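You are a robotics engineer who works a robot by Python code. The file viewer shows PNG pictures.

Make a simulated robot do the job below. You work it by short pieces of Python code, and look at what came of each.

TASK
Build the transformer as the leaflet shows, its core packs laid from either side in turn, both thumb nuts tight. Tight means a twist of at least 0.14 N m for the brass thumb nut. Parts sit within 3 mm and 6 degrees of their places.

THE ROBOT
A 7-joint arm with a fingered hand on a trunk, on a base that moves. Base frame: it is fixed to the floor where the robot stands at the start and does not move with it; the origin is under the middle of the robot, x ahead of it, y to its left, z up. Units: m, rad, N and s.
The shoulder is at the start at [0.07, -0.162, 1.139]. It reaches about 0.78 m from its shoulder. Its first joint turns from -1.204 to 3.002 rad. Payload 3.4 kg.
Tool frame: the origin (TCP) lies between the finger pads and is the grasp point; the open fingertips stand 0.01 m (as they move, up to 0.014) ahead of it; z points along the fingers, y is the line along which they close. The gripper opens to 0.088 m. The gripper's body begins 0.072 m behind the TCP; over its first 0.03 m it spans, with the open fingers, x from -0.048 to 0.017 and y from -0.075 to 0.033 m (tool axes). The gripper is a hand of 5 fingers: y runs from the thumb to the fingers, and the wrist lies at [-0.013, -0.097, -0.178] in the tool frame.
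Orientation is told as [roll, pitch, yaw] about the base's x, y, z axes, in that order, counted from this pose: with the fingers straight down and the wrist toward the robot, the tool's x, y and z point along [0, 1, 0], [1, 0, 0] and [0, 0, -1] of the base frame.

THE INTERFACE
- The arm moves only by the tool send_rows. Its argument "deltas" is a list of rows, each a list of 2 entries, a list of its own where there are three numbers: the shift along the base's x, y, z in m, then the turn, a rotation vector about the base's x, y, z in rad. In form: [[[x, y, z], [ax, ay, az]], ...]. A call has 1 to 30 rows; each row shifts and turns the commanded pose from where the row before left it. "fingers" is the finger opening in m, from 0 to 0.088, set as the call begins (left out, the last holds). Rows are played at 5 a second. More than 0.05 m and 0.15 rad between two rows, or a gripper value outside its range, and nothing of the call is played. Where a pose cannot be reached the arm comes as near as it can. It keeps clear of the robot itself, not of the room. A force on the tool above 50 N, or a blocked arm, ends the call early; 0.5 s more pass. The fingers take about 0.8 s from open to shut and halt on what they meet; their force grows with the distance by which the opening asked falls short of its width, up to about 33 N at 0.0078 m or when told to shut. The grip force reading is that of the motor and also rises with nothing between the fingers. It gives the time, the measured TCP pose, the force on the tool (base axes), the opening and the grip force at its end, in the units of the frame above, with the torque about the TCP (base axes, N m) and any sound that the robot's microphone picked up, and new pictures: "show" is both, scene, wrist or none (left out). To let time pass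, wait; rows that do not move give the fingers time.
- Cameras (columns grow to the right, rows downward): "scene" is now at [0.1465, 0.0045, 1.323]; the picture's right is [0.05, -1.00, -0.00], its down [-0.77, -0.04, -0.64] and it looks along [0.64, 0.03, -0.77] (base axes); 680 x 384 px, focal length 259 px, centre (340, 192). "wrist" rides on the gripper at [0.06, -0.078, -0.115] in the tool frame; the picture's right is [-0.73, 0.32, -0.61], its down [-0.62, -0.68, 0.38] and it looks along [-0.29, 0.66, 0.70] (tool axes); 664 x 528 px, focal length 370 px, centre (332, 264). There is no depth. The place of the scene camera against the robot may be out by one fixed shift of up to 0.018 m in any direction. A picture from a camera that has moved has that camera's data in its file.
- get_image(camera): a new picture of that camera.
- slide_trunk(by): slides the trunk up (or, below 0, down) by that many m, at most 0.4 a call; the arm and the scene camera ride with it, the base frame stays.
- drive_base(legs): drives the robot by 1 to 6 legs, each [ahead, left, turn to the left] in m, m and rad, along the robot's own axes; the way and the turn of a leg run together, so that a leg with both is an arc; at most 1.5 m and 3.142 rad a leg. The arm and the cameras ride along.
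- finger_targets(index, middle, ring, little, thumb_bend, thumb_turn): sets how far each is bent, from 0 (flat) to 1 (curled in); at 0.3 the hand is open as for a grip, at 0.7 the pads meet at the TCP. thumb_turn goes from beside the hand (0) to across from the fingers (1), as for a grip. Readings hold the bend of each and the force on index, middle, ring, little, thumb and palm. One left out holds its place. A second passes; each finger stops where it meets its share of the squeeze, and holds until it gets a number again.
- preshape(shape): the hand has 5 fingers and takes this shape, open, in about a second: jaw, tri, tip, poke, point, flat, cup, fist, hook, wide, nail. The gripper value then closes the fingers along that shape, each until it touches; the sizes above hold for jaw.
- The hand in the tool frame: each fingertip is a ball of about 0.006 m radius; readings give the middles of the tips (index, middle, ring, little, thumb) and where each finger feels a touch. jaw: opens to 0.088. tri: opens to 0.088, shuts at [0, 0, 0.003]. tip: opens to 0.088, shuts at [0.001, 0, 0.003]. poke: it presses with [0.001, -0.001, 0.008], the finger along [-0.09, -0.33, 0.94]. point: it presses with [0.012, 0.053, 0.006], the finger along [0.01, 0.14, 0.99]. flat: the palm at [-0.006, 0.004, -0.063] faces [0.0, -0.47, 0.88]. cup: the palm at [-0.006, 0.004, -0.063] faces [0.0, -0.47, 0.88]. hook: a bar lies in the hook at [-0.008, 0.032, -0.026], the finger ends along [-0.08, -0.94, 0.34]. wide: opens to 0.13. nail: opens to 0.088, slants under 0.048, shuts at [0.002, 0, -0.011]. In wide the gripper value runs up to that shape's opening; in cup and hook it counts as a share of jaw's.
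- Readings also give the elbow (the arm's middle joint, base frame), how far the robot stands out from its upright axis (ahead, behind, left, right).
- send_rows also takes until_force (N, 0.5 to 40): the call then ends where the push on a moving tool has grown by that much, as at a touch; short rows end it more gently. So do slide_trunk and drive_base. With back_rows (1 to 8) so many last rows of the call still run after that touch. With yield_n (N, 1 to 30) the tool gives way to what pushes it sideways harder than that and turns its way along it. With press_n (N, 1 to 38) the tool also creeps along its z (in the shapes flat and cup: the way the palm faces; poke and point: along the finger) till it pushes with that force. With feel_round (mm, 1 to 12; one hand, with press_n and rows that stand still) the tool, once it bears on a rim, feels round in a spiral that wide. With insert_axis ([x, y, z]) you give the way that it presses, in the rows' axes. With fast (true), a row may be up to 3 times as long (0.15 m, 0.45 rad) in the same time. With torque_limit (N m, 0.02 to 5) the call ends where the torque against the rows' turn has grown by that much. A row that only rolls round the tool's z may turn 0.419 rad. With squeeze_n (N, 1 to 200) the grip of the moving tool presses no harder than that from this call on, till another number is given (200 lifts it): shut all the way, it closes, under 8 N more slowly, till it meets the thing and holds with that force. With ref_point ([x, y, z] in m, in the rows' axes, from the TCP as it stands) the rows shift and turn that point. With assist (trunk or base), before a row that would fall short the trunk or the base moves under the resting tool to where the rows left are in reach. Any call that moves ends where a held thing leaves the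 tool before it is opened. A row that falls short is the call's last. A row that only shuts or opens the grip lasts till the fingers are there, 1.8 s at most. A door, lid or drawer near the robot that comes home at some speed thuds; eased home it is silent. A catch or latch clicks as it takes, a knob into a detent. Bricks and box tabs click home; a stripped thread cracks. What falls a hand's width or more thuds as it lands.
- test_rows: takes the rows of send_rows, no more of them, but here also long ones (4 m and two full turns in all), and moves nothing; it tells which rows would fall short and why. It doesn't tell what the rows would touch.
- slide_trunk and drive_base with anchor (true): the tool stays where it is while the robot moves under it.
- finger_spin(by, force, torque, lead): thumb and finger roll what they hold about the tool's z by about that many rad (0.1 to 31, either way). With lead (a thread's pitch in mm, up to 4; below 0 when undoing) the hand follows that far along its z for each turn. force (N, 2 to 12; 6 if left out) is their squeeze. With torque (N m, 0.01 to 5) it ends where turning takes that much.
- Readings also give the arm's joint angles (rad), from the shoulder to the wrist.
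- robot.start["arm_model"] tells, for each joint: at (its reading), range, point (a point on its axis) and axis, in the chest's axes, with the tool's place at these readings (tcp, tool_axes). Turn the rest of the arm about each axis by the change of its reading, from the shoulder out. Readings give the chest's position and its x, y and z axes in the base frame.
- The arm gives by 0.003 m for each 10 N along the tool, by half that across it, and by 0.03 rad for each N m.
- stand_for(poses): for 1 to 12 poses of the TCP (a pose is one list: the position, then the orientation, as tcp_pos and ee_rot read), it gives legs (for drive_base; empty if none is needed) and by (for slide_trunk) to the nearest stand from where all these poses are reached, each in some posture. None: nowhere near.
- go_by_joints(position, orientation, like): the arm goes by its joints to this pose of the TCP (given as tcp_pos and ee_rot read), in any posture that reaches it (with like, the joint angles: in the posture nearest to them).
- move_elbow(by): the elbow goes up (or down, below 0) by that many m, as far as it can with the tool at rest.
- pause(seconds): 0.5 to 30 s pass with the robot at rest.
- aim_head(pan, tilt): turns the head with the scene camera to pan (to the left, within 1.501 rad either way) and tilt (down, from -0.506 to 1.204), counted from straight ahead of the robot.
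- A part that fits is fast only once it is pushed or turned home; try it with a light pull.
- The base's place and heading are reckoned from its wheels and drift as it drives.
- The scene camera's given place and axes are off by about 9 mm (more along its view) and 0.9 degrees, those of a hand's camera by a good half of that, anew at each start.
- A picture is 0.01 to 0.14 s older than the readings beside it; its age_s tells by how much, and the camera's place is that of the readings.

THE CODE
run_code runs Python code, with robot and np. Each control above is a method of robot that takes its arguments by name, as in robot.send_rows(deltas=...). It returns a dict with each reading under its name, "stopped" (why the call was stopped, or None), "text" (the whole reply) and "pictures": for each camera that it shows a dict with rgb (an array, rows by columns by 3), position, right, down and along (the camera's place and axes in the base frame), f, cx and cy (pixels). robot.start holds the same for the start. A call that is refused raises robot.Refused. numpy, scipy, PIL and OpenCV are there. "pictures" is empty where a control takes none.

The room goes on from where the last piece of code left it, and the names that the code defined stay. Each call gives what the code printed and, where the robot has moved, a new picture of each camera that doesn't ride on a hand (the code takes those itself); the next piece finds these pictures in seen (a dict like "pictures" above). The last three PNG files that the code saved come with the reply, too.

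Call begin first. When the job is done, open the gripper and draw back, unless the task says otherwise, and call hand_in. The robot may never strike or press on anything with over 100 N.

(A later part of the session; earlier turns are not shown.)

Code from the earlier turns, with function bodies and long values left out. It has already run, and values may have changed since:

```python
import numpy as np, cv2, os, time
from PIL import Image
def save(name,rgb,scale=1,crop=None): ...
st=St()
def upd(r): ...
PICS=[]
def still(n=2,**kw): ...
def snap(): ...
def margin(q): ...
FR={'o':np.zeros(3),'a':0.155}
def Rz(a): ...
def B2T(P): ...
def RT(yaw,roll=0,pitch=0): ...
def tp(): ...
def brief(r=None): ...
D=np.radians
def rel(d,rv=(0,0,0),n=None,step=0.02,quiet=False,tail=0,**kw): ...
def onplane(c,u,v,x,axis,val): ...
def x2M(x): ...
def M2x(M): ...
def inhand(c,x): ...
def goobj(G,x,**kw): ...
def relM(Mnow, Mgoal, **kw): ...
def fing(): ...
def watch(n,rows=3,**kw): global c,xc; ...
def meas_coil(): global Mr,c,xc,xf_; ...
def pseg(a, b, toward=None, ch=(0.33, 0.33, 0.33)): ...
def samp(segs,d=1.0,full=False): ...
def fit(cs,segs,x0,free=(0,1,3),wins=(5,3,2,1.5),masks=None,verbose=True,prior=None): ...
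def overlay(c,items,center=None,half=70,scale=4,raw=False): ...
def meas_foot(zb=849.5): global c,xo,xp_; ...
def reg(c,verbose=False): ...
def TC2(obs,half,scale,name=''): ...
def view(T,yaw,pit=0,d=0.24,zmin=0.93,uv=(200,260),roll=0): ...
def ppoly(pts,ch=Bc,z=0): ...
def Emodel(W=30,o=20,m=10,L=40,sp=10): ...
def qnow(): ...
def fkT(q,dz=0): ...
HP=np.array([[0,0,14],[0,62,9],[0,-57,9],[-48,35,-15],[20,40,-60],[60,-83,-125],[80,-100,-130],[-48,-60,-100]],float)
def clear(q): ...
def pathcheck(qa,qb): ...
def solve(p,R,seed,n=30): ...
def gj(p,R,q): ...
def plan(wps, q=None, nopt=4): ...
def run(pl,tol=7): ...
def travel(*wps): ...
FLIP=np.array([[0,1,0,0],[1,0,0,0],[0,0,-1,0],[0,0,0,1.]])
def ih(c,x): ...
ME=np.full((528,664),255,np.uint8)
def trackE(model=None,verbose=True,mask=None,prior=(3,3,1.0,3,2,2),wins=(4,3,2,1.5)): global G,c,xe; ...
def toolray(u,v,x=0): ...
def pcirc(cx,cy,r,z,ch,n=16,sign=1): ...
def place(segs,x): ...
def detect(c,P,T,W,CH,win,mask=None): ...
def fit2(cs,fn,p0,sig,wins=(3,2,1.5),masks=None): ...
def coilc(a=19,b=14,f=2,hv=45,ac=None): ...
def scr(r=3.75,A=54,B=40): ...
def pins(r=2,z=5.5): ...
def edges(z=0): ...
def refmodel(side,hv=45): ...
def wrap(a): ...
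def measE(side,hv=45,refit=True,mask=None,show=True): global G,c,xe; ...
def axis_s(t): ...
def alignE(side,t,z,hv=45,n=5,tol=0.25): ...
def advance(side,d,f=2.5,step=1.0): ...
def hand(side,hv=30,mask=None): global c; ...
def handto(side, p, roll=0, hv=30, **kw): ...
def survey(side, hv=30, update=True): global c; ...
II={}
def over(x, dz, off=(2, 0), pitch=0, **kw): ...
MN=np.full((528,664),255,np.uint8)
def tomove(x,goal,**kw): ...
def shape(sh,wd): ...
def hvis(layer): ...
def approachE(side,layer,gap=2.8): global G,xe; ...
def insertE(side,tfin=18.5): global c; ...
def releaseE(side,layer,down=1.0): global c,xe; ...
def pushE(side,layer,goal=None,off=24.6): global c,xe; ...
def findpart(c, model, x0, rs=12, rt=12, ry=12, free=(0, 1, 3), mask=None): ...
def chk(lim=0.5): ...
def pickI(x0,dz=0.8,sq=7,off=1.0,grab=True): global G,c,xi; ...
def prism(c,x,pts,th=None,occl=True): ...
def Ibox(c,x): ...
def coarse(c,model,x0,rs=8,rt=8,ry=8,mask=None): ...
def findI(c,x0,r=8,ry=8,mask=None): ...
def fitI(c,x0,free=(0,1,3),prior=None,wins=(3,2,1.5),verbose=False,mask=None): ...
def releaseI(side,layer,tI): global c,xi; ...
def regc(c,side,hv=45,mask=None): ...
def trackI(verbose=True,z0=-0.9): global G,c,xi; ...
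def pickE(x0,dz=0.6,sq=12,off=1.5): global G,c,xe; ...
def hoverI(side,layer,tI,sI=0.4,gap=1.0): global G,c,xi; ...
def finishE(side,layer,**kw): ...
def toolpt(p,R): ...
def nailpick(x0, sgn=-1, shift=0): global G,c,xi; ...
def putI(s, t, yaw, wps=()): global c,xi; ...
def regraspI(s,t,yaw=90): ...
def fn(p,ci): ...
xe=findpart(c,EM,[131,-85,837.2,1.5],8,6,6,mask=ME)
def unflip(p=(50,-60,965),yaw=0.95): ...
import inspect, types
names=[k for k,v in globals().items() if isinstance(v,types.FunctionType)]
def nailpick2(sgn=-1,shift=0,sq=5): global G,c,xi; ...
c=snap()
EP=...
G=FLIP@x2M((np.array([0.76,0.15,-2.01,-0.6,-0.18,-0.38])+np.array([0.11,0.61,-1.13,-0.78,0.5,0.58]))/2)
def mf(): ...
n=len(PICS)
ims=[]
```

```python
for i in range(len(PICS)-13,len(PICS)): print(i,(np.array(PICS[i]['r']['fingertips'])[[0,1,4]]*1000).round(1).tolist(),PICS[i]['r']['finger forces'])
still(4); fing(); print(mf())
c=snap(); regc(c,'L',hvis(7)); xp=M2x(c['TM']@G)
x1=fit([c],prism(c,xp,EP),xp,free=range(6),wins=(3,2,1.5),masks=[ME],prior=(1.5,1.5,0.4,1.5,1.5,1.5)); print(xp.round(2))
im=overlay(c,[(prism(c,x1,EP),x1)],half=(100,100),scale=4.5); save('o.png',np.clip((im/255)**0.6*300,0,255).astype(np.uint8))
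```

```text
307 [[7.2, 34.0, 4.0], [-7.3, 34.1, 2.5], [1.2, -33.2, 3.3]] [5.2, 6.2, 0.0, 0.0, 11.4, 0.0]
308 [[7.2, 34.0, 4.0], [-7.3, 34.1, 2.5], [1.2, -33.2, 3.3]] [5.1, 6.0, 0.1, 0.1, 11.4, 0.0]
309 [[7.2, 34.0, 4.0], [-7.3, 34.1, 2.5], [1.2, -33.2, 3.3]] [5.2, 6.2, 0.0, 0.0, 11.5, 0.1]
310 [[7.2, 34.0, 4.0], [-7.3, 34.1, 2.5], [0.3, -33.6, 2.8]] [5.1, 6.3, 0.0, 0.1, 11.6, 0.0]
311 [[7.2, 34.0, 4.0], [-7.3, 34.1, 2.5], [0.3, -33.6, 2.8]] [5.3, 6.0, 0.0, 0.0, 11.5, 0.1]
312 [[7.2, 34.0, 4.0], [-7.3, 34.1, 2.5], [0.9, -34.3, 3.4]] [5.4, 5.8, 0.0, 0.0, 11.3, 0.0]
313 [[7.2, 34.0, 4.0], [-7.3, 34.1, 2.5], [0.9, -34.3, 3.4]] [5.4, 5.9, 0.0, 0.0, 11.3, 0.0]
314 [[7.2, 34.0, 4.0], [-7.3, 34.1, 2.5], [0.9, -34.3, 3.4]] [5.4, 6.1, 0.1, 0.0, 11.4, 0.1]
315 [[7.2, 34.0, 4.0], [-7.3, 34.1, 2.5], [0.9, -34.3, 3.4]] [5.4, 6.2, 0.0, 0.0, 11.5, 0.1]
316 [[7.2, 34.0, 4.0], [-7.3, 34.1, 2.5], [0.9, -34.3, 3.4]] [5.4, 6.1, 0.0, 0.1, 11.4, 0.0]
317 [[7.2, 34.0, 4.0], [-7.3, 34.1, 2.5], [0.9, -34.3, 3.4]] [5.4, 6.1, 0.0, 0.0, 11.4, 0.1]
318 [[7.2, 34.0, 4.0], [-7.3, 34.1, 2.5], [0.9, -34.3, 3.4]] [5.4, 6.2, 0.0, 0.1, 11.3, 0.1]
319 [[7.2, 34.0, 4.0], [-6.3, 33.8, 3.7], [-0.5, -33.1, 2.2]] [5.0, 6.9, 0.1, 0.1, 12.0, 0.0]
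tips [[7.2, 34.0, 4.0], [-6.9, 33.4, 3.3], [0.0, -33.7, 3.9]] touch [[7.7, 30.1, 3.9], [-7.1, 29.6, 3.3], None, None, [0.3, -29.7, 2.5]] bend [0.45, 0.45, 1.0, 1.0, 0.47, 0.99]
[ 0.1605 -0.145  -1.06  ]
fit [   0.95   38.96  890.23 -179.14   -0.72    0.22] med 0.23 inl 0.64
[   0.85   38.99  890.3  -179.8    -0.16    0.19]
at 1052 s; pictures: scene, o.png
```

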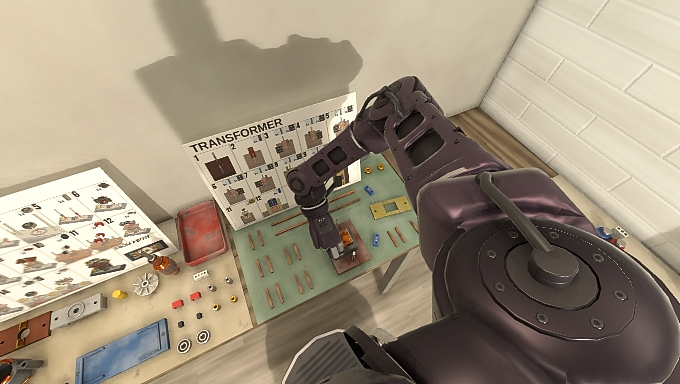

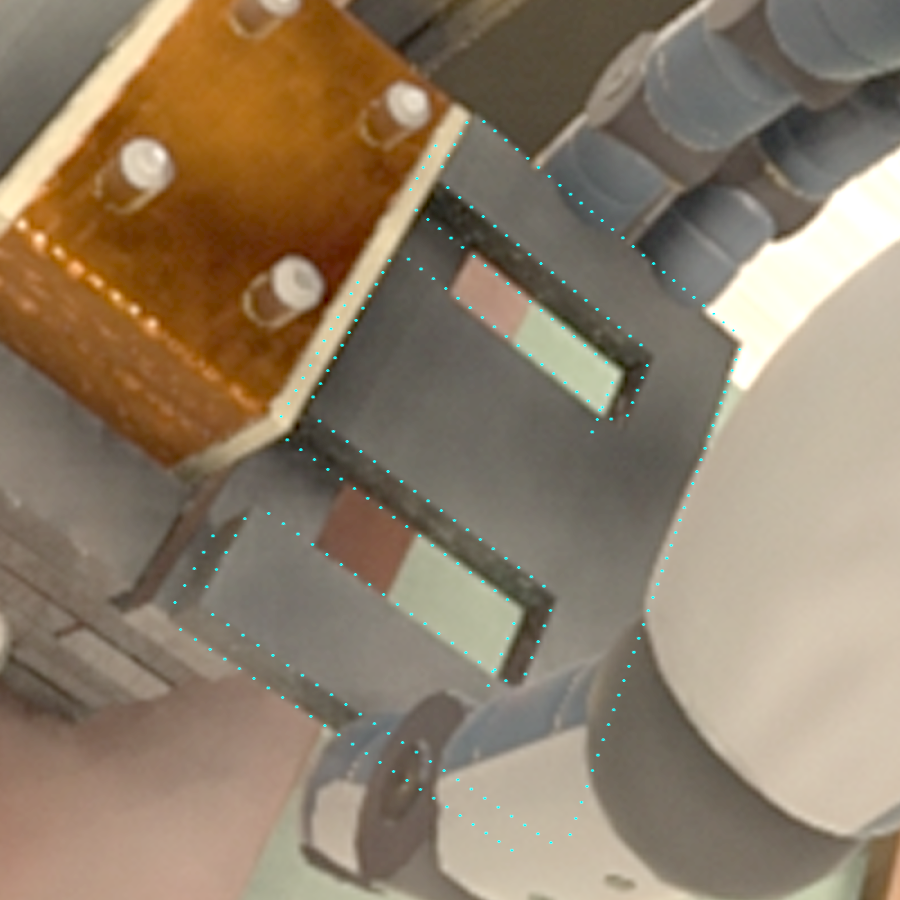

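```python
rel([-0.4,0,0],n=1,tail=2,quiet=True)
r=advance('L',8,f=2.5); still(4); print(mf()); fing()
c=snap(); regc(c,'L',hvis(7)); xp=M2x(c['TM']@G)
x1=fit([c],prism(c,xp,EP),xp,free=range(6),wins=(3,2,1.5),masks=[ME],prior=(1.5,1.5,0.4,1.5,1.5,1.5)); print(xp.round(2))
im=overlay(c,[(prism(c,x1,EP),x1)],half=(100,100),scale=4.5); save('o.png',np.clip((im/255)**0.6*300,0,255).astype(np.uint8))
```

```text
p [  1.4  32.5 892.4] e [  -0.5   -0.1 -179. ] F [-0.4  0.1 -1.6] M [-0.01  0.    0.02] w 0.0549 g 11.5 ff [5.6, 6.6, 0.0, 0.0, 12.1, 0.0] 
[-0.0678  0.0201 -0.62  ]
tips [[7.2, 34.0, 4.0], [-6.9, 33.4, 3.3], [0.0, -33.7, 3.9]] touch [[7.4, 29.9, 3.9], [-7.0, 30.2, 3.2], None, None, [-0.1, -30.0, 2.0]] bend [0.45, 0.45, 1.0, 1.0, 0.47, 0.99]
fit [   0.47   31.54  890.94 -179.59   -0.61    0.27] med 0.14 inl 0.61
[   0.27   31.31  891.   -179.8    -0.11    0.21]
at 1056 s; pictures: scene, o.png
```

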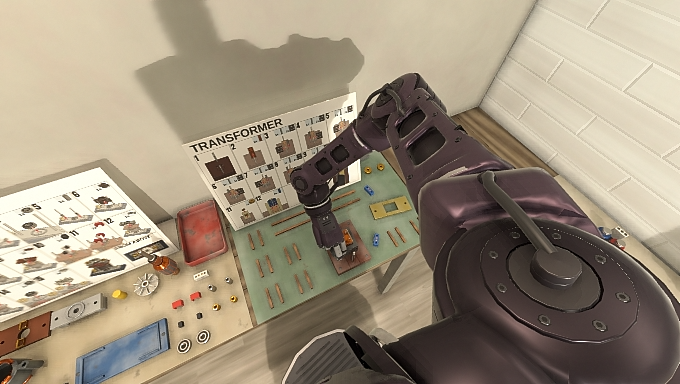

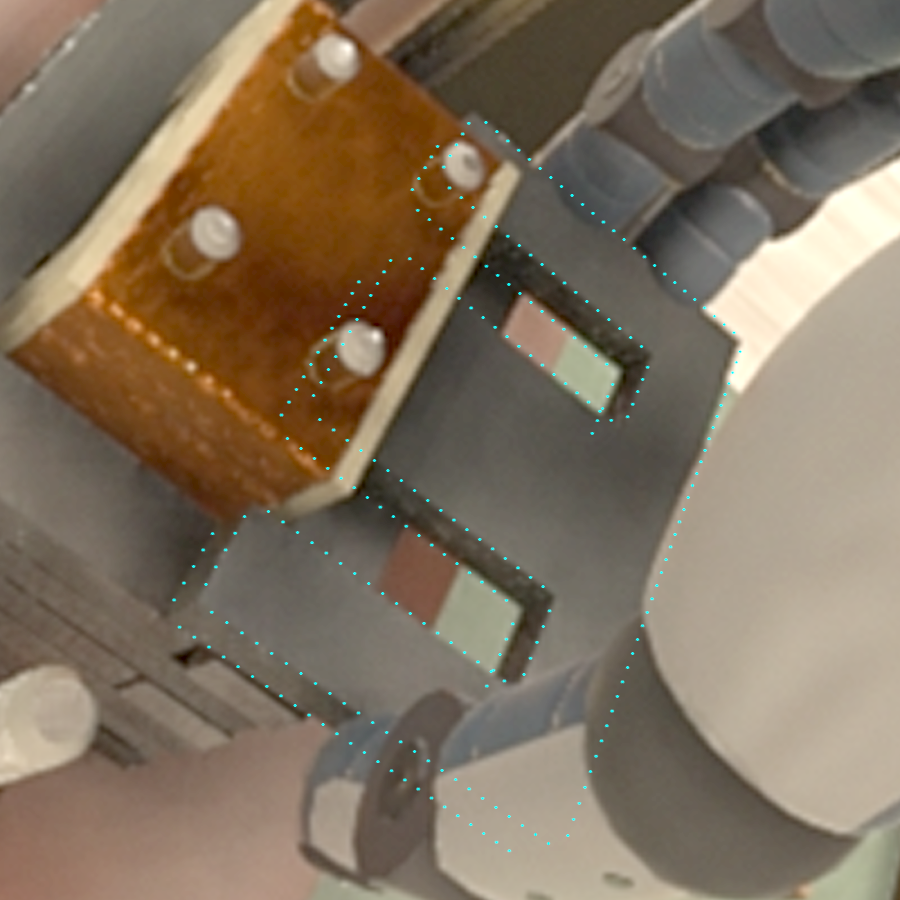

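```python
r=advance('L',31.4-18.5,f=2.5)
if not r['stopped']:
    releaseE('L',7,down=0.4); chk(0.4); save('a.png',np.array(Image.open('o.png')),0.7)
```

```text
p [  1.9  18.8 892.4] e [  -0.5   -0.1 -179. ] F [-1.   0.2 -1.7] M [-0.   -0.01  0.  ] w 0.0546 g 12.3 ff [5.6, 6.5, 0.1, 0.0, 11.9, 0.0] 
p [  1.1  17.9 892. ] e [  -0.5   -0.1 -179. ] F [1.2 0.3 0.5] M [ 0.02 -0.01  0.01] w 0.0674 g 0.0 ff [0.0, 0.0, 0.0, 0.0, 0.0, 0.1] 
p [  1.1  55.1 904.1] e [  -0.5   -0.1 -179. ] F [-0.  -0.1  0.9] M [ 0.01 -0.03 -0.02] w 0.0674 g 0.0 ff [0.1, 0.0, 0.0, 0.1, 0.1, 0.0] 
pic [-0.07  1.4  -0.15 -0.01] coil [ 0.73 -0.37  0.27] 0.14
fit [  0.99  17.36 890.5  180.5    0.     0.  ] med 0.17 inl 0.71
at 1066 s; pictures: scene, o.png, a.png
```

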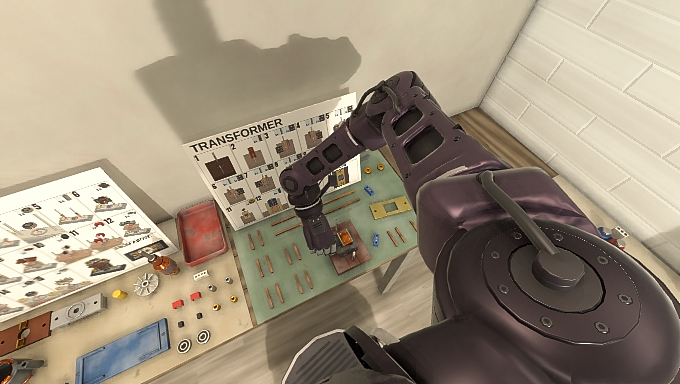

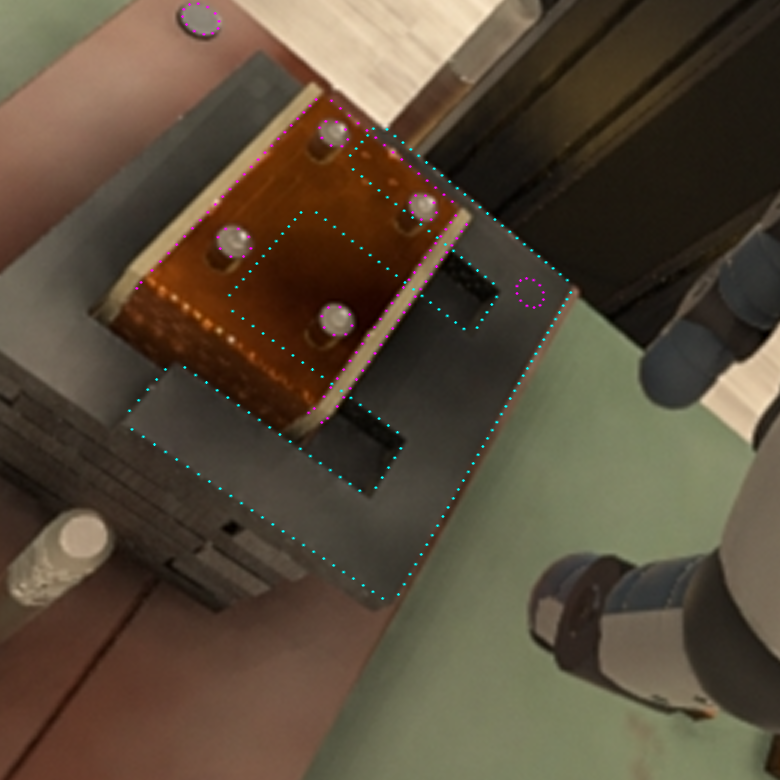

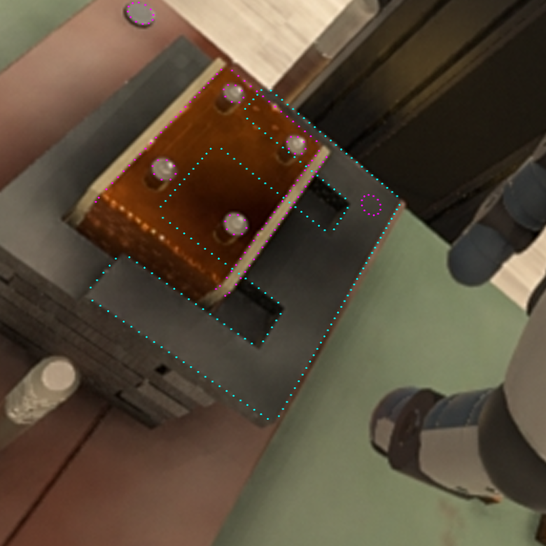

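```python
pushE('L',7)
```

```text
hand [  0.52  45.71 891.24 179.99   0.09   0.02]
p [  2.3  35.3 892. ] e [  0.1  -0.1 180. ] F [ 0.1 -0.2  0.1] M [-0.   -0.03  0.01] w 0.0256 g 1.3 ff [0.1, 0.0, 0.1, 0.0, 0.1, 0.0] 
hand [  2.08  34.11 890.86 180.     0.14  -0.01]
p [  1.2  32.5 891.2] e [  0.   -0.1 180. ] F [ 0.2  0.1 -0.1] M [-0.01 -0.01 -0.02] w 0.0271 g 0.5 ff [0.2, 0.1, 0.0, 0.0, 0.1, 0.0] 
hand [   2.32   31.29  890.85 -179.99    0.06   -0.03]
pic [-0.07  1.25  0.1  -0.02] coil [ 0.74 -0.38  0.24] 0.13
fit [  0.86   7.23 890.5  179.64   0.     0.  ] med 0.11 inl 0.69
at 1074 s; pictures: scene, o.png
```

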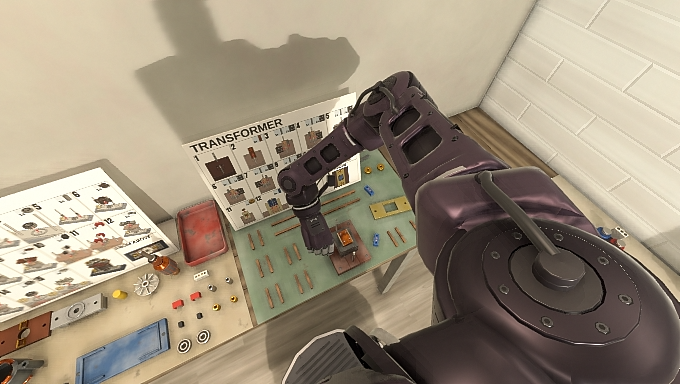

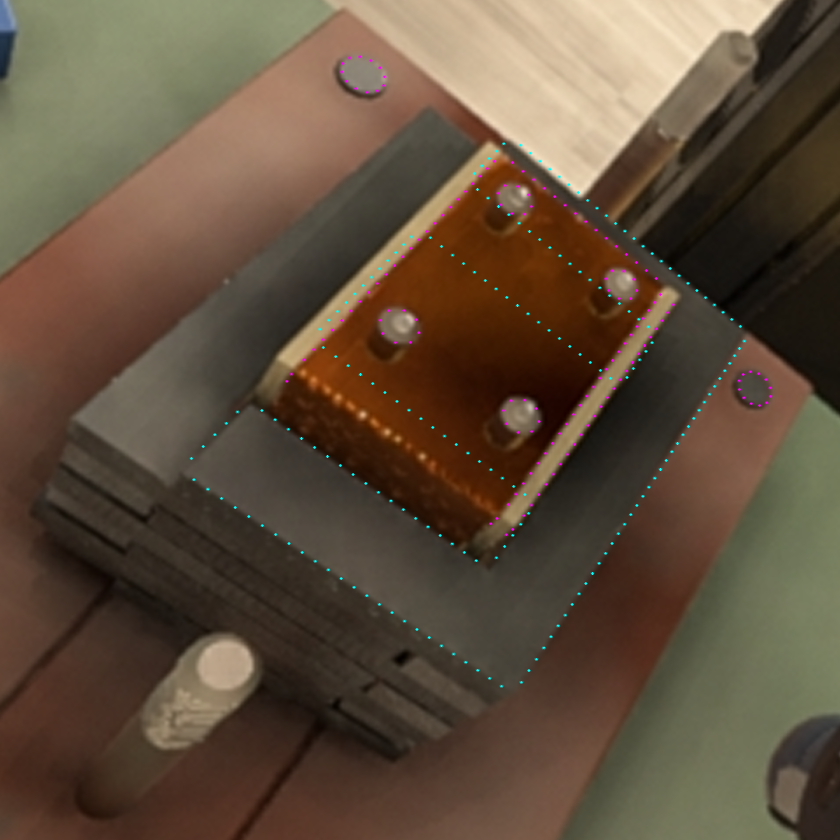

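```python
q0=np.array([0.58,0.94,-1.46,0.99,0.42,-0.74,2.04])
print(np.round(B2T(np.array(st.r['chest position']))*1000))
for dz in (0,100,150,200,250,300):
    for p,yw in (((264,-202,818),7.6),((264,-202,900),7.6),((264,-202,818),-20),((205,-240,830),-20),((205,-194,830),-20),((-37,-159,830),0),((0,-20,890),0)):
        q,ok=solve(np.array(p)+[0,0,dz],RT(D(yw)),q0,30); 
        p_,R_,ps=fkT(q,-dz/1000)
        print(dz,p,yw,ok,q.round(2),'elbow',ps[3].round(),'margin %.2f'%margin(q))
```

```text
[-369.  172. 1371.]
0 (264, -202, 818) 7.6 False [-1.15  1.93 -2.38  0.37 -2.17 -1.41  3.  ] elbow [ -39. -130. 1231.] margin 0.00
0 (264, -202, 900) 7.6 False [-1.15  2.09 -1.23  0.03 -0.   -1.41 -0.  ] elbow [ -40. -159. 1270.] margin 0.00
0 (264, -202, 818) -20 False [-1.15  2.   -1.87  0.4  -1.32 -1.41  2.22] elbow [ -36. -138. 1244.] margin 0.00
0 (205, -240, 830) -20 False [-1.15  2.08 -2.18  0.51 -1.73 -1.41  2.8 ] elbow [ -54. -163. 1249.] margin 0.00
0 (205, -194, 830) -20 False [-1.15  2.07 -2.01  0.55 -1.53 -1.41  2.5 ] elbow [ -49. -158. 1251.] margin 0.00
0 (-37, -159, 830) 0 False [-1.15  2.27 -2.5   1.   -2.34 -1.28  3.  ] elbow [ -93. -209. 1274.] margin 0.00
0 (0, -20, 890) 0 True [-1.    2.16 -2.36  1.35 -1.92 -1.06  2.6 ] elbow [ -56. -181. 1281.] margin 0.15
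100 (264, -202, 818) 7.6 False [-1.15  1.95 -1.64  0.03  1.16 -1.41 -0.91] elbow [ -27. -124. 1143.] margin 0.00
100 (264, -202, 900) 7.6 False [-1.15  2.11 -1.08  0.03  0.19 -1.41 -0.31] elbow [ -40. -161. 1175.] margin 0.00
100 (264, -202, 818) -20 False [-1.15  2.13 -1.42  0.36 -0.85 -1.41  1.39] elbow [ -47. -167. 1169.] margin 0.00
100 (205, -240, 830) -20 False [-1.15  2.34 -1.54  0.66 -1.03 -1.41  1.66] elbow [ -87. -212. 1196.] margin 0.00
100 (205, -194, 830) -20 False [-1.15  2.31 -1.57  0.71 -1.11 -1.41  1.77] elbow [ -81. -206. 1191.] margin 0.00
100 (-37, -159, 830) 0 False [-0.85  2.57 -2.57  1.28 -2.28 -1.36  2.67] elbow [-147. -253. 1232.] margin 0.00
100 (0, -20, 890) 0 True [-0.77  2.47 -2.29  1.7  -1.72 -1.04  2.21] elbow [-111. -236. 1234.] margin 0.10
150 (264, -202, 818) 7.6 False [-1.15  2.03 -1.21  0.03  0.46 -1.41 -0.54] elbow [ -30. -143. 1113.] margin 0.00
150 (264, -202, 900) 7.6 False [-1.15  2.29 -1.05  0.27 -0.06 -1.41  0.03] elbow [ -70. -201. 1151.] margin 0.00
150 (264, -202, 818) -20 False [-1.15  2.2  -1.3   0.38 -0.74 -1.41  1.2 ] elbow [ -56. -182. 1131.] margin 0.00
150 (205, -240, 830) -20 False [-1.15  2.42 -1.4   0.68 -0.84 -1.41  1.39] elbow [-101. -226. 1162.] margin 0.00
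150 (205, -194, 830) -20 False [-1.15  2.4  -1.44  0.77 -0.96 -1.41  1.56] elbow [ -97. -223. 1158.] margin 0.00
150 (-37, -159, 830) 0 False [-0.79  2.57 -2.57  1.42 -2.13 -1.22  2.51] elbow [-145. -252. 1185.] margin 0.00
150 (0, -20, 890) 0 False [-0.33  2.57 -2.57  1.83 -1.56 -1.01  2.07] elbow [-134. -250. 1208.] margin 0.00
200 (264, -202, 818) 7.6 False [-1.15  2.17 -1.06  0.03  0.09 -1.41 -0.19] elbow [ -49. -175. 1084.] margin 0.00
200 (264, -202, 900) 7.6 False [ 0.29  2.57 -2.57  0.84 -0.14 -1.41  0.45] elbow [-137. -250. 1193.] margin 0.00
200 (264, -202, 818) -20 False [-1.15  2.28 -1.21  0.47 -0.69 -1.41  1.12] elbow [ -71. -200. 1096.] margin 0.00
200 (205, -240, 830) -20 False [-1.15  2.51 -1.3   0.72 -0.71 -1.41  1.23] elbow [-118. -239. 1128.] margin 0.00
200 (205, -194, 830) -20 False [-1.15  2.49 -1.33  0.83 -0.84 -1.41  1.4 ] elbow [-116. -237. 1125.] margin 0.00
200 (-37, -159, 830) 0 False [-0.68  2.57 -2.57  1.61 -1.93 -1.02  2.3 ] elbow [-141. -251. 1140.] margin 0.00
200 (0, -20, 890) 0 False [-0.13  2.57 -2.57  1.95 -1.34 -0.87  1.97] elbow [-133. -249. 1170.] margin 0.00
250 (264, -202, 818) 7.6 False [-1.15  2.33 -1.04  0.36 -0.1  -1.41  0.1 ] elbow [ -80. -210. 1058.] margin 0.00
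250 (264, -202, 900) 7.6 True [-0.87  2.44 -1.2   0.5  -0.11 -1.29  0.2 ] elbow [ -92. -226. 1097.] margin 0.12
250 (264, -202, 818) -20 True [-0.94  2.37 -1.4   0.57 -0.61 -1.39  1.12] elbow [ -79. -214. 1077.] margin 0.03
250 (205, -240, 830) -20 False [ 0.12  2.57 -2.57  0.91 -0.66 -1.41  1.3 ] elbow [-134. -250. 1134.] margin 0.00
250 (205, -194, 830) -20 True [-0.67  2.56 -1.75  0.92 -0.73 -1.36  1.36] elbow [-123. -244. 1106.] margin 0.01
250 (-37, -159, 830) 0 False [-0.48  2.57 -2.57  1.84 -1.67 -0.77  2.11] elbow [-136. -250. 1100.] margin 0.00
250 (0, -20, 890) 0 False [ 0.15  2.57 -2.57  2.03 -1.07 -0.76  1.89] elbow [-135. -250. 1136.] margin 0.00
300 (264, -202, 818) 7.6 True [-0.94  2.42 -1.23  0.47 -0.09 -1.38  0.18] elbow [ -89. -223. 1038.] margin 0.03
300 (264, -202, 900) 7.6 True [-0.78  2.44 -1.14  0.51 -0.15 -1.14  0.2 ] elbow [ -92. -227. 1059.] margin 0.12
300 (264, -202, 818) -20 True [-0.8   2.42 -1.42  0.64 -0.57 -1.27  1.06] elbow [ -86. -221. 1047.] margin 0.15
300 (205, -240, 830) -20 False [ 0.21  2.57 -2.57  0.83 -0.48 -1.39  1.11] elbow [-136. -250. 1089.] margin 0.00
300 (205, -194, 830) -20 True [-0.02  2.57 -2.3   0.97 -0.62 -1.28  1.29] elbow [-130. -248. 1083.] margin 0.00
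300 (-37, -159, 830) 0 False [-0.15  2.57 -2.57  2.05 -1.34 -0.55  1.98] elbow [-133. -249. 1069.] margin 0.00
300 (0, -20, 890) 0 False [ 0.48  2.57 -2.57  2.07 -0.75 -0.68  1.8 ] elbow [-142. -252. 1103.] margin 0.00
at 1074 s; pictures: none, as the robot has not moved
```

```python
import builtins
used=set()
for n in names+['nailpick2','mf']:
    f_=globals().get(n)
    if isinstance(f_,types.FunctionType):
        used|={a for a in f_.__code__.co_names if a in globals() and not isinstance(globals()[a],(types.FunctionType,types.ModuleType))}
print(sorted(used))
```

```text
['A0', 'Bo', 'COIL', 'CP', 'CR', 'D', 'DP', 'DR', 'EM', 'FLIP', 'FOOT', 'FR', 'G', 'Gc', 'HP', 'IM', 'JA', 'JP', 'KP', 'LAST', 'ME', 'MN', 'Mr', 'N', 'OFFS', 'PB', 'PICS', 'POCK', 'QR', 'R0', 'Rot', 'SCREWS', 'TA', 'TH', 'TP', 'UA', 'UB', 'Z0', 'ZB', 'c', 'camP', 'camP0', 'camR', 'camR0', 'cen', 'hm', 'q0', 'r', 'rng', 'robot', 'st', 'x', 'xc', 'xe', 'xf_', 'xi', 'xo', 'xp_']
at 1074 s; pictures: none, as the robot has not moved
```

```python
q0=np.array(robot.start['arm_model']['at'])
print(fkT(qnow())[0].round(1),tp().round(1))
qs=np.array([0.58,0.94,-1.46,0.99,0.42,-0.74,2.04])
for dz in (0,100,150,200,250):
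    for p,yw in (((264,-202,818),7.6),((264,-202,900),7.6),((205,-240,830),-20),((205,-194,830),-20),((-37,-159,830),0),((0,-20,890),0)):
        q,ok=solve(np.array(p)+[0,0,dz],RT(D(yw)),qs,30); 
        p_,R_,ps=fkT(q,-dz/1000)
        print(dz,p,yw,ok,q.round(2),'elbow',ps[3].round(),'margin %.2f'%margin(q))
```

```text
[  3.1  58.3 904.6] [  2.4  58.7 905. ]
0 (264, -202, 818) 7.6 False [ 0.84  0.54 -2.57  0.03  0.86  0.59  1.86] elbow [ -46.  -62. 1169.] margin 0.00
0 (264, -202, 900) 7.6 False [ 0.95  0.67 -2.57  0.12  0.65  0.59  1.92] elbow [ -34.  -96. 1204.] margin 0.00
0 (205, -240, 830) -20 False [ 0.79  0.67 -2.57  0.2   0.75  0.2   2.18] elbow [ -63. -102. 1175.] margin 0.00
0 (205, -194, 830) -20 True [ 0.61  0.83 -1.28  0.65  0.77 -0.26  1.03] elbow [ -78. -138. 1188.] margin 0.61
0 (-37, -159, 830) 0 True [-0.33  1.22 -0.87  1.62 -0.68 -0.5   2.2 ] elbow [-216. -248. 1245.] margin 0.80
0 (0, -20, 890) 0 True [-0.3   1.01 -0.59  2.03 -0.12 -0.92  1.39] elbow [-231. -220. 1194.] margin 0.48
100 (264, -202, 818) 7.6 False [ 1.01  0.72 -2.57  0.2   0.55  0.55  1.92] elbow [ -29. -108. 1122.] margin 0.00
100 (264, -202, 900) 7.6 True [ 0.95  1.12 -1.34  0.89  1.76 -0.52 -0.29] elbow [ -68. -193. 1183.] margin 0.85
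100 (205, -240, 830) -20 True [ 0.73  1.18 -1.37  1.07  0.87 -0.41  1.03] elbow [ -99. -210. 1167.] margin 1.01
100 (205, -194, 830) -20 True [ 0.8   1.18 -1.46  1.23  0.65 -0.52  1.32] elbow [ -93. -208. 1171.] margin 0.89
100 (-37, -159, 830) 0 True [ 0.19  1.59 -1.48  2.01 -0.59 -0.66  2.31] elbow [-181. -266. 1248.] margin 0.51
100 (0, -20, 890) 0 True [ 0.33  1.41 -1.25  2.37  0.   -1.1   1.71] elbow [-158. -251. 1201.] margin 0.14
150 (264, -202, 818) 7.6 True [ 1.17  1.03 -1.94  0.74 -0.65  0.35  2.46] elbow [ -43. -171. 1139.] margin 0.54
150 (264, -202, 900) 7.6 True [ 1.15  1.22 -1.5   1.04  1.71 -0.57 -0.15] elbow [ -77. -210. 1168.] margin 0.84
150 (205, -240, 830) -20 True [ 0.82  1.3  -1.39  1.25  0.9  -0.51  1.03] elbow [-111. -229. 1150.] margin 0.90
150 (205, -194, 830) -20 True [ 0.94  1.29 -1.52  1.39  0.73 -0.61  1.27] elbow [-103. -225. 1154.] margin 0.80
150 (-37, -159, 830) 0 True [ 0.38  1.74 -1.6   2.16 -0.49 -0.63  2.22] elbow [-197. -270. 1243.] margin 0.35
150 (0, -20, 890) 0 True [ 0.67  1.52 -1.48  2.51  0.14 -1.15  1.68] elbow [-159. -258. 1187.] margin 0.00
200 (264, -202, 818) 7.6 True [ 1.04  1.16 -1.43  0.95  1.76 -0.53 -0.23] elbow [ -71. -200. 1098.] margin 0.89
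200 (264, -202, 900) 7.6 True [ 1.32  1.29 -1.58  1.13  1.66 -0.67 -0.07] elbow [ -85. -220. 1142.] margin 0.74
200 (205, -240, 830) -20 True [ 1.    1.4  -1.48  1.38  0.97 -0.61  0.98] elbow [-122. -241. 1129.] margin 0.80
200 (205, -194, 830) -20 True [ 1.04  1.37 -1.51  1.51  0.82 -0.72  1.18] elbow [-116. -237. 1127.] margin 0.69
200 (-37, -159, 830) 0 True [ 0.52  1.9  -1.63  2.29 -0.33 -0.56  2.06] elbow [-226. -269. 1234.] margin 0.23
200 (0, -20, 890) 0 False [ 0.56  1.61 -1.16  2.51  0.41 -1.07  1.54] elbow [-171. -264. 1165.] margin 0.00
250 (264, -202, 818) 7.6 True [ 1.19  1.25 -1.5   1.07  1.67 -0.61 -0.11] elbow [ -80. -215. 1075.] margin 0.80
250 (264, -202, 900) 7.6 True [ 1.53  1.32 -1.68  1.18  1.64 -0.78 -0.04] elbow [ -91. -226. 1113.] margin 0.63
250 (205, -240, 830) -20 True [ 1.09  1.47 -1.44  1.47  1.04 -0.74  0.89] elbow [-136. -250. 1096.] margin 0.68
250 (205, -194, 830) -20 True [ 1.26  1.44 -1.61  1.6   0.91 -0.82  1.09] elbow [-126. -245. 1098.] margin 0.59
250 (-37, -159, 830) 0 True [ 0.56  2.06 -1.55  2.39 -0.12 -0.47  1.89] elbow [-255. -260. 1223.] margin 0.13
250 (0, -20, 890) 0 False [ 0.65  1.7  -1.    2.51  0.76 -1.06  1.35] elbow [-184. -267. 1142.] margin 0.00
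at 1074 s; pictures: none, as the robot has not moved
```

```python
wps=(([0,65,950],np.pi),([0,70,960],2.6),([10,90,965],1.5),([30,60,970],0.4),([60,-60,975],0.1),([120,-200,975],0.1))
pl=plan(wps)
for a,q,ok,e in pl:
    if e or not ok: print(a.round(1),q.round(2),ok,np.round(clear(q)))
run(pl)
r=upd(robot.slide_trunk(by=-0.19,anchor=True)); brief(); print(r['joint angles'],r['chest position'],r['elbow'])
```

```text
[  0.   65.  950.    3.1   0. ] [ 1.38  0.74 -2.19  1.62  2.01 -1.16 -2.26] True [112. 936.]
[  0.   70.  960.    2.6   0. ] [ 1.26  0.93 -1.99  1.69  2.03 -1.02 -1.9 ] True [121. 946.]
[ 10.   90.  965.    1.5   0. ] [ 0.82  1.18 -1.53  1.98  1.39 -0.52 -0.6 ] True [159. 951.]
[ 30.   60.  970.    0.4   0. ] [ 0.64  1.21 -1.48  2.23  0.12 -0.93  1.35] True [129. 956.]
[ 60.  -60.  975.    0.1   0. ] [ 0.49  1.44 -1.32  2.1   0.15 -0.75  1.54] True [ 96. 961.]
[ 120.  -200.   975.     0.1    0. ] [ 0.49  1.52 -1.26  1.59  0.78 -0.23  0.89] True [ 53. 961.]
p [ 120.7 -200.1  974.3] e [ 0.3 -0.1  6. ] F [ 0.5 -0.1  0. ] M [-0.02 -0.03 -0.02] w 0.0297 g 0.1 ff [0.1, 0.1, 0.1, 0.0, 0.0, 0.1] 
[ 0.543  1.513 -1.316  1.581  0.796 -0.216  0.874]
p [ 119.2 -200.2  977.7] e [ 0.2 -0.1  6. ] F [-0.5  0.1  0.8] M [ 0.02  0.01 -0.01] w 0.0297 g 0.1 ff [0.0, 0.1, 0.0, 0.0, 0.0, 0.0] 
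[0.585, 1.881, -0.949, 1.874, 1.506, -0.548, 0.347] [0.0365, 0.221, 1.1823] [0.2534, -0.1861, 1.2534]
at 1088 s; pictures: scene
```

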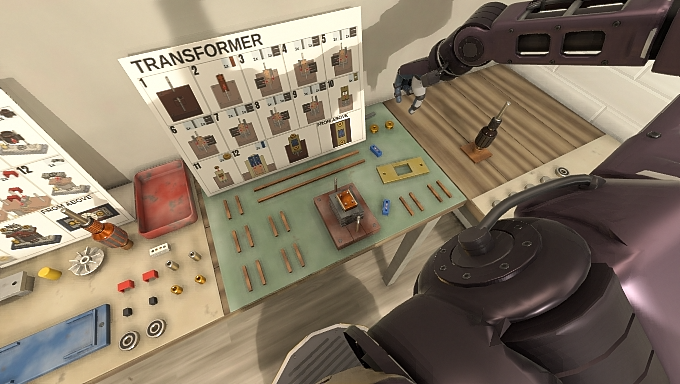

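```python
shape('nail',0.017)
wps=(([190,-225,930],0.13),([235,-215,880],0.13))
pl=plan(wps+(([264,-204,850],0.13),([264,-204,818],0.13)))
for a,q,ok,e in pl:
    if e or not ok: print(a.round(1),q.round(2),ok,np.round(clear(q)))
travel(wps[0]); still(); c1=snap(); print(c1['i']); save('a.png',c1['rgb'],1.5)
print(HP.round())
```

```text
[ 190.  -225.   930.     0.1    0. ] [ 0.4   1.55 -0.64  1.47  1.56 -0.68  0.03] True [ 43. 916.]
[ 235.  -215.   880.     0.1    0. ] [ 1.04  1.35 -1.34  1.2   1.61 -0.61 -0.07] True [  9. 866.]
[ 264.  -204.   850.     0.1    0. ] [ 1.06  1.2  -1.39  0.99  1.7  -0.58 -0.18] True [-20. 836.]
[ 264.  -204.   818.     0.1    0. ] [ 0.99  1.13 -1.38  0.9   1.78 -0.52 -0.28] True [-20. 804.]
p [ 189.6 -225.   930.9] e [ 0.1 -0.2  7.3] F [-1.  -0.6 -0.3] M [ 0.03 -0.01 -0.01] w 0.0178 g 0.0 ff [0.0, 0.1, 0.1, 0.1, 0.0, 0.0] 
[ 0.325  1.559 -0.564  1.478  1.55  -0.682  0.045]
327
[[   0.    0.   14.]
 [   0.   62.    9.]
 [   0.  -57.    9.]
 [ -48.   35.  -15.]
 [  20.   40.  -60.]
 [  60.  -83. -125.]
 [  80. -100. -130.]
 [ -48.  -60. -100.]]
at 1095 s; pictures: scene, a.png
```

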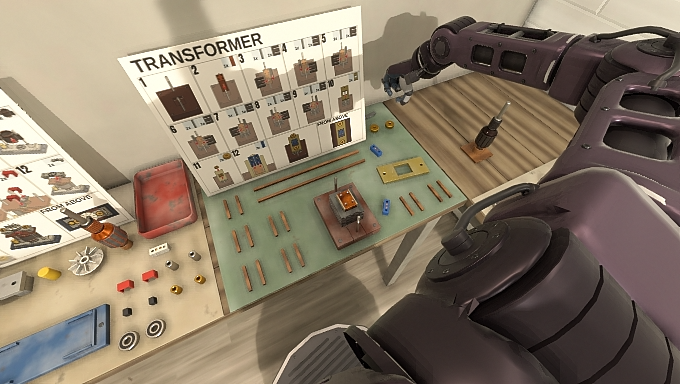

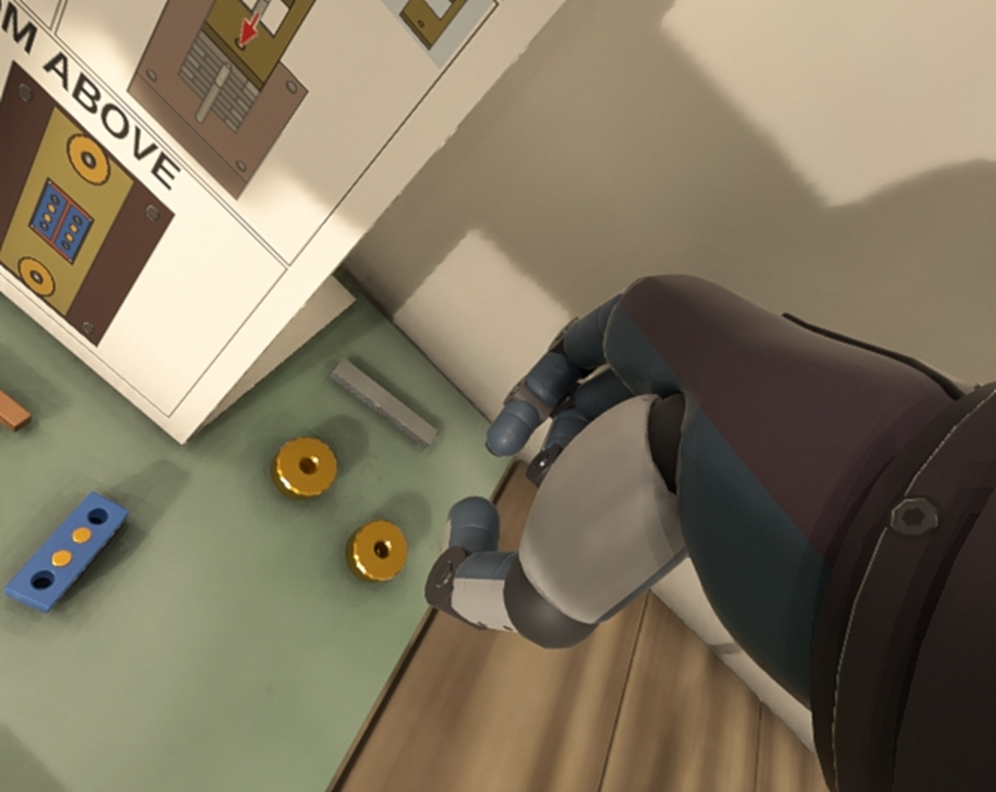

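```python
for nm,(u,v) in dict(wall1=(345,268),wall2=(420,352),wall3=(485,423),matcorner=(518,461),wall4=(655,595),wall5=(812,750),stand0=(185,443),stand1=(355,298)).items():
    print(nm,onplane(c1,u/1.5,v/1.5,[0,0,0,0],2,824.2).round(1),onplane(c1,u/1.5,v/1.5,[0,0,0,0],2,822).round(1))
c=c1; xi=fitI(c,II['I7'],wins=(4,3,2,1.5),mask=MN,verbose=True); save('o.png',overlay(c,[(Ibox(c,xi),xi)],half=90,scale=5))
```

```text
wall1 [ 313.9 -137.6  824.2] [ 316.  -137.3  822. ]
wall2 [ 309.7 -197.3  824.2] [ 311.7 -197.5  822. ]
wall3 [ 306.7 -251.7  824.2] [ 308.7 -252.4  822. ]
matcorner [ 304.1 -281.3  824.2] [ 306.1 -282.3  822. ]
wall4 [ 306.2 -409.3  824.2] [ 308.2 -411.5  822. ]
wall5 [ 308.2 -587.9  824.2] [ 310.2 -591.8  822. ]
stand0 [ 188.5 -153.9  824.2] [ 189.4 -153.7  822. ]
stand1 [ 303.8 -152.9  824.2] [ 305.8 -152.6  822. ]
fit [ 265.16 -201.21  830.33  -82.27    0.      0.  ] med 0.16 inl 0.8
at 1095 s; pictures: o.png
```

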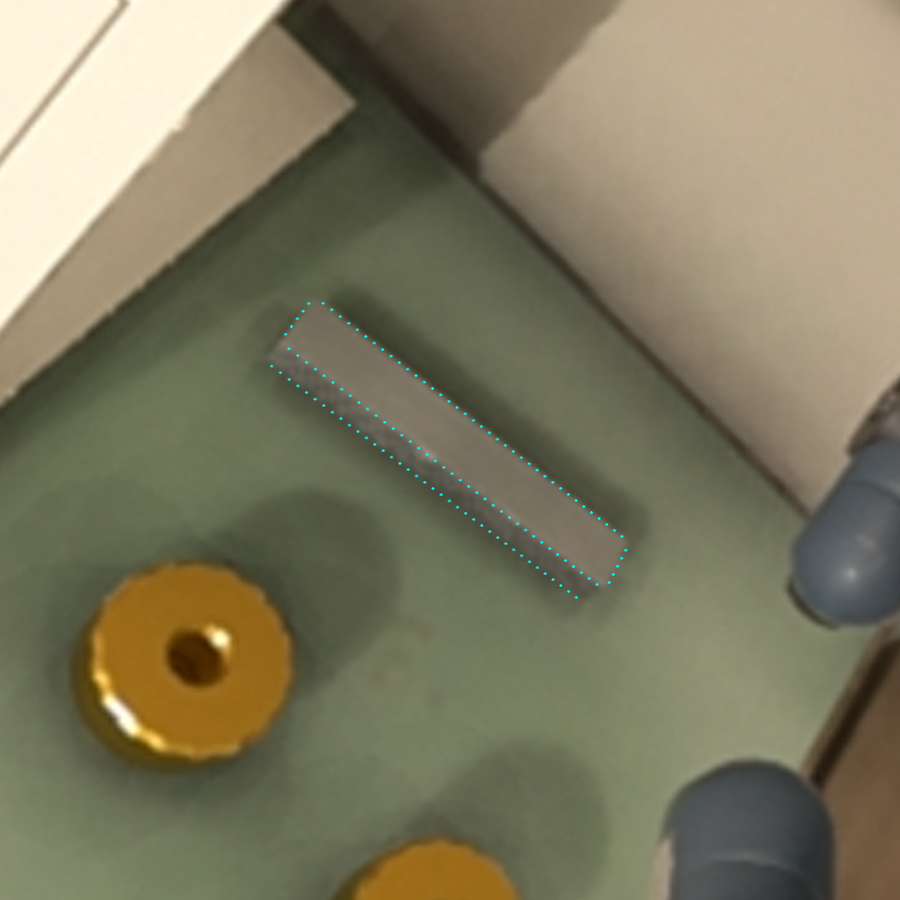

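```python
travel(([235,-212,880],D(3)),([245,-204,852],D(3)))
r=rel([264.5-tp()[0],-203-tp()[1],0],n=12,until_force=2,tail=2)
c=snap(); xi=fitI(c,xi,wins=(4,3,2,1.5),mask=MN,verbose=True); save('o.png',overlay(c,[(Ibox(c,xi),xi)],half=150,scale=3))
```

```text
p [ 245.4 -205.2  852.4] e [0.3 0.  2.8] F [-0.2 -0.5  0. ] M [0.03 0.01 0.  ] w 0.0178 g 0.1 ff [0.0, 0.0, 0.0, 0.0, 0.0, 0.0] 
[ 0.972  1.279 -1.311  1.169  1.47  -0.571  0.115]
p [ 263.7 -201.4  851.2] e [ 0.3 -0.1  2.8] F [-0.   0.5 -0.6] M [0. 0. 0.] w 0.0178 g 0.1 ff [0.0, 0.1, 0.0, 0.0, 0.1, 0.0] 
fit [ 265.16 -201.71  830.33  -82.45    0.      0.  ] med 0.16 inl 0.45
at 1101 s; pictures: scene, o.png
```

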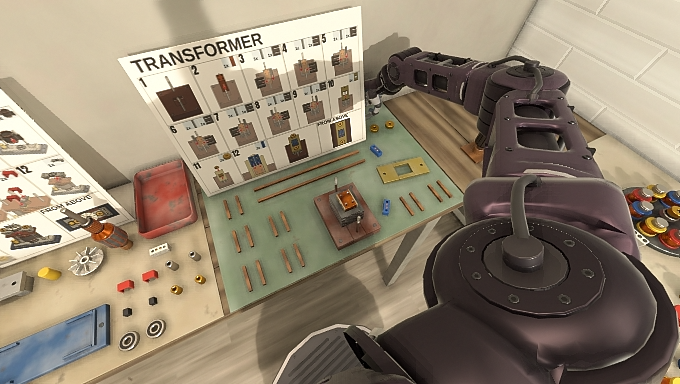

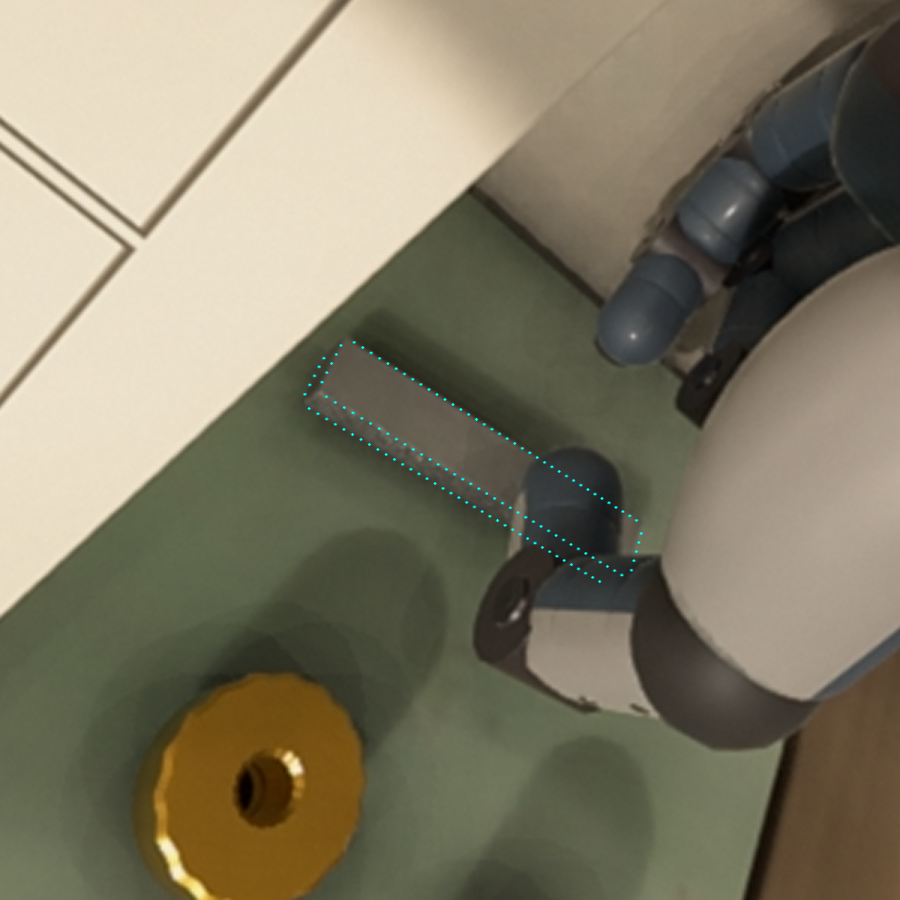

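```python
xi[3]+=-2.5
nailpick2(sgn=1,shift=0)
```

```text
p [ 263.2 -204.3  833. ] e [0.1 0.1 5.2] F [-0.4 -0.   1. ] M [0.02 0.03 0.  ] w 0.0178 g 0.1 ff [0.0, 0.1, 0.1, 0.0, 0.1, 0.1] 
p [ 264.  -205.   819.1] e [0.1 0.1 5.2] F [-0.2  0.8  0.8] M [-0.01 -0.03  0.02] w 0.0178 g 0.1 ff [1.4, 0.0, 0.0, 0.0, 0.1, 0.0] stopped in row 15: the force on the tool changed by as much as was asked; the commanded pose now lies on the row's line, as far along as the tool got
[[ 278.8 -201.6  829.9]
 [ 248.2 -204.8  831.3]]
p [ 264.  -205.   818.7] e [0.1 0.1 5.2] F [-0.3  0.1  2.9] M [ 0.07 -0.02  0.  ] w 0.0064 g 4.9 ff [5.7, 0.0, 0.1, 0.1, 4.2, 0.0] 
p [ 265.2 -203.2  836.6] e [0.1 0.2 5.2] F [-0.2 -0.2 -0.2] M [ 0.02 -0.    0.01] w 0.0046 g 4.7 ff [4.2, 0.1, 0.0, 0.1, 4.0, 0.0] 
tips [[2.5, 6.6, -9.7], [-7.0, -1.6, -48.5], [2.2, -11.6, -11.7]] touch [[1.5, 2.9, -8.1], None, None, None, [2.3, -7.3, -9.5]] bend [0.74, 1.0, 1.0, 1.0, 0.5, 1.0]
fit [ 262.28 -199.61  847.63  -85.12   -1.88   -1.93] med 0.09 inl 0.67
[ -2.22   3.8   10.59 -90.32  -1.71  -1.93]
at 1110 s; pictures: scene, o.png
```

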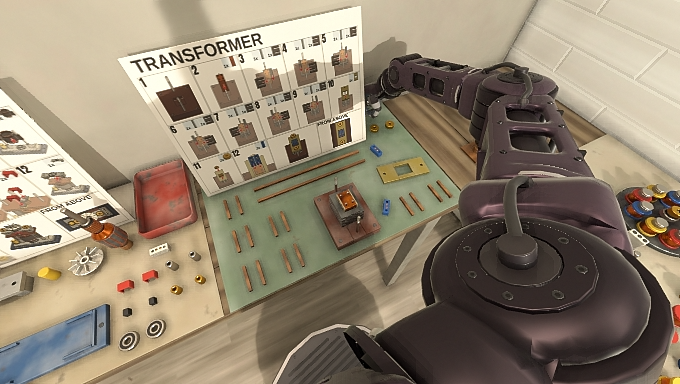

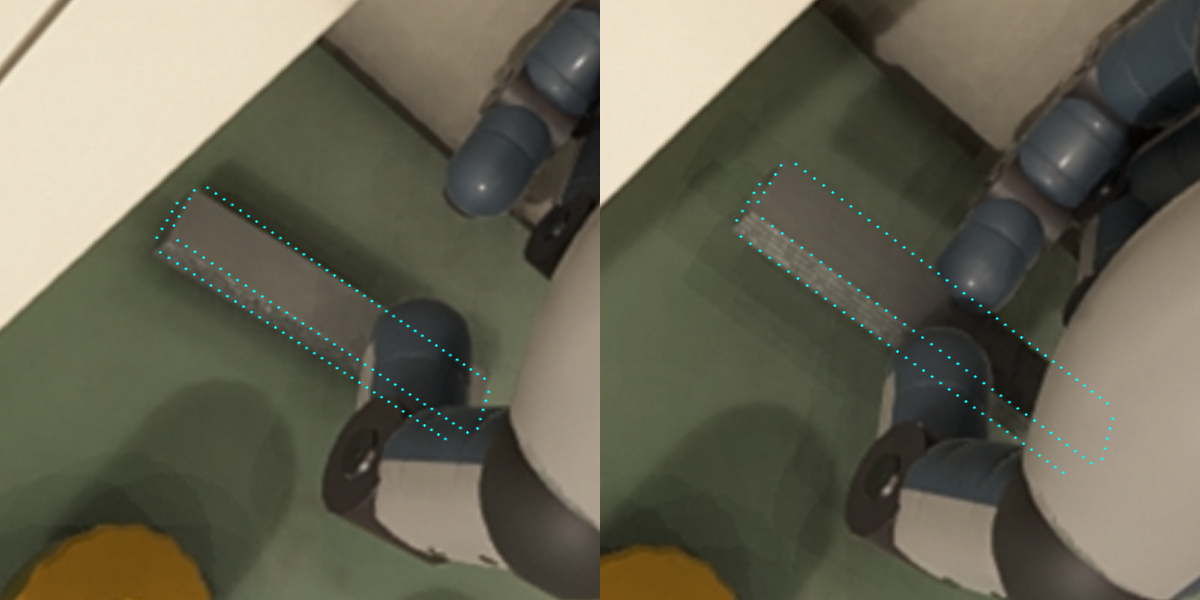

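```python
g=M2x(FLIP@G); s_,t_=-37,-159
M=x2M([s_,t_,0,0])@x2M([-g[0],-g[1],0,0]); yh=0-(g[3]+90)
wps=(([262,-205,847],D(5)),([140,-207,847],D(3)),([M[0,3],M[1,3],846],D(yh)),([M[0,3],M[1,3],836],D(yh)))
pl=plan(wps)
for a,q,ok,e in pl:
    if e or not ok: print(a.round(1),q.round(2),ok,np.round(clear(q)))
run(pl,tol=3)
r=rel([0,0,-13],n=13,until_force=2)
c=snap(); save('a.png',overlay(c,[],center=(280,320),half=110,scale=2.5,raw=True))
```

```text
[ 262.  -205.   847.     0.1    0. ] [ 1.04  1.21 -1.38  1.03  1.61 -0.57 -0.06] True [-19. 833.]
[ 140.  -207.   847.     0.1    0. ] [ 0.63  1.6  -1.22  1.66  1.1  -0.38  0.62] True [ 38. 833.]
[ -34.8 -162.8  846.     0.     0. ] [ 0.53  1.92 -1.62  2.29 -0.3  -0.53  2.03] True [155. 832.]
[ -34.8 -162.8  836.     0.     0. ] [ 0.54  1.89 -1.65  2.26 -0.33 -0.54  2.05] True [153. 822.]
p [ -35.5 -163.7  836. ] e [ 0.1 -0.1  0.4] F [-0.2 -1.9 -0.1] M [-0.01 -0.01  0.01] w 0.0042 g 5.1 ff [4.4, 0.1, 0.0, 0.0, 4.1, 0.0] 
[ 0.614  1.819 -1.758  2.201 -0.391 -0.557  2.08 ]
p [ -34.6 -162.4  833.9] e [ 0.1 -0.1  0.5] F [1.  0.2 0.4] M [ 0.04  0.   -0.02] w 0.0001 g 5.0 ff [0.0, 0.0, 0.1, 0.0, 0.1, 0.0] stopped in row 4: the held thing left the tool; the commanded pose is now the measured one
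at 1123 s; pictures: scene, a.png
```

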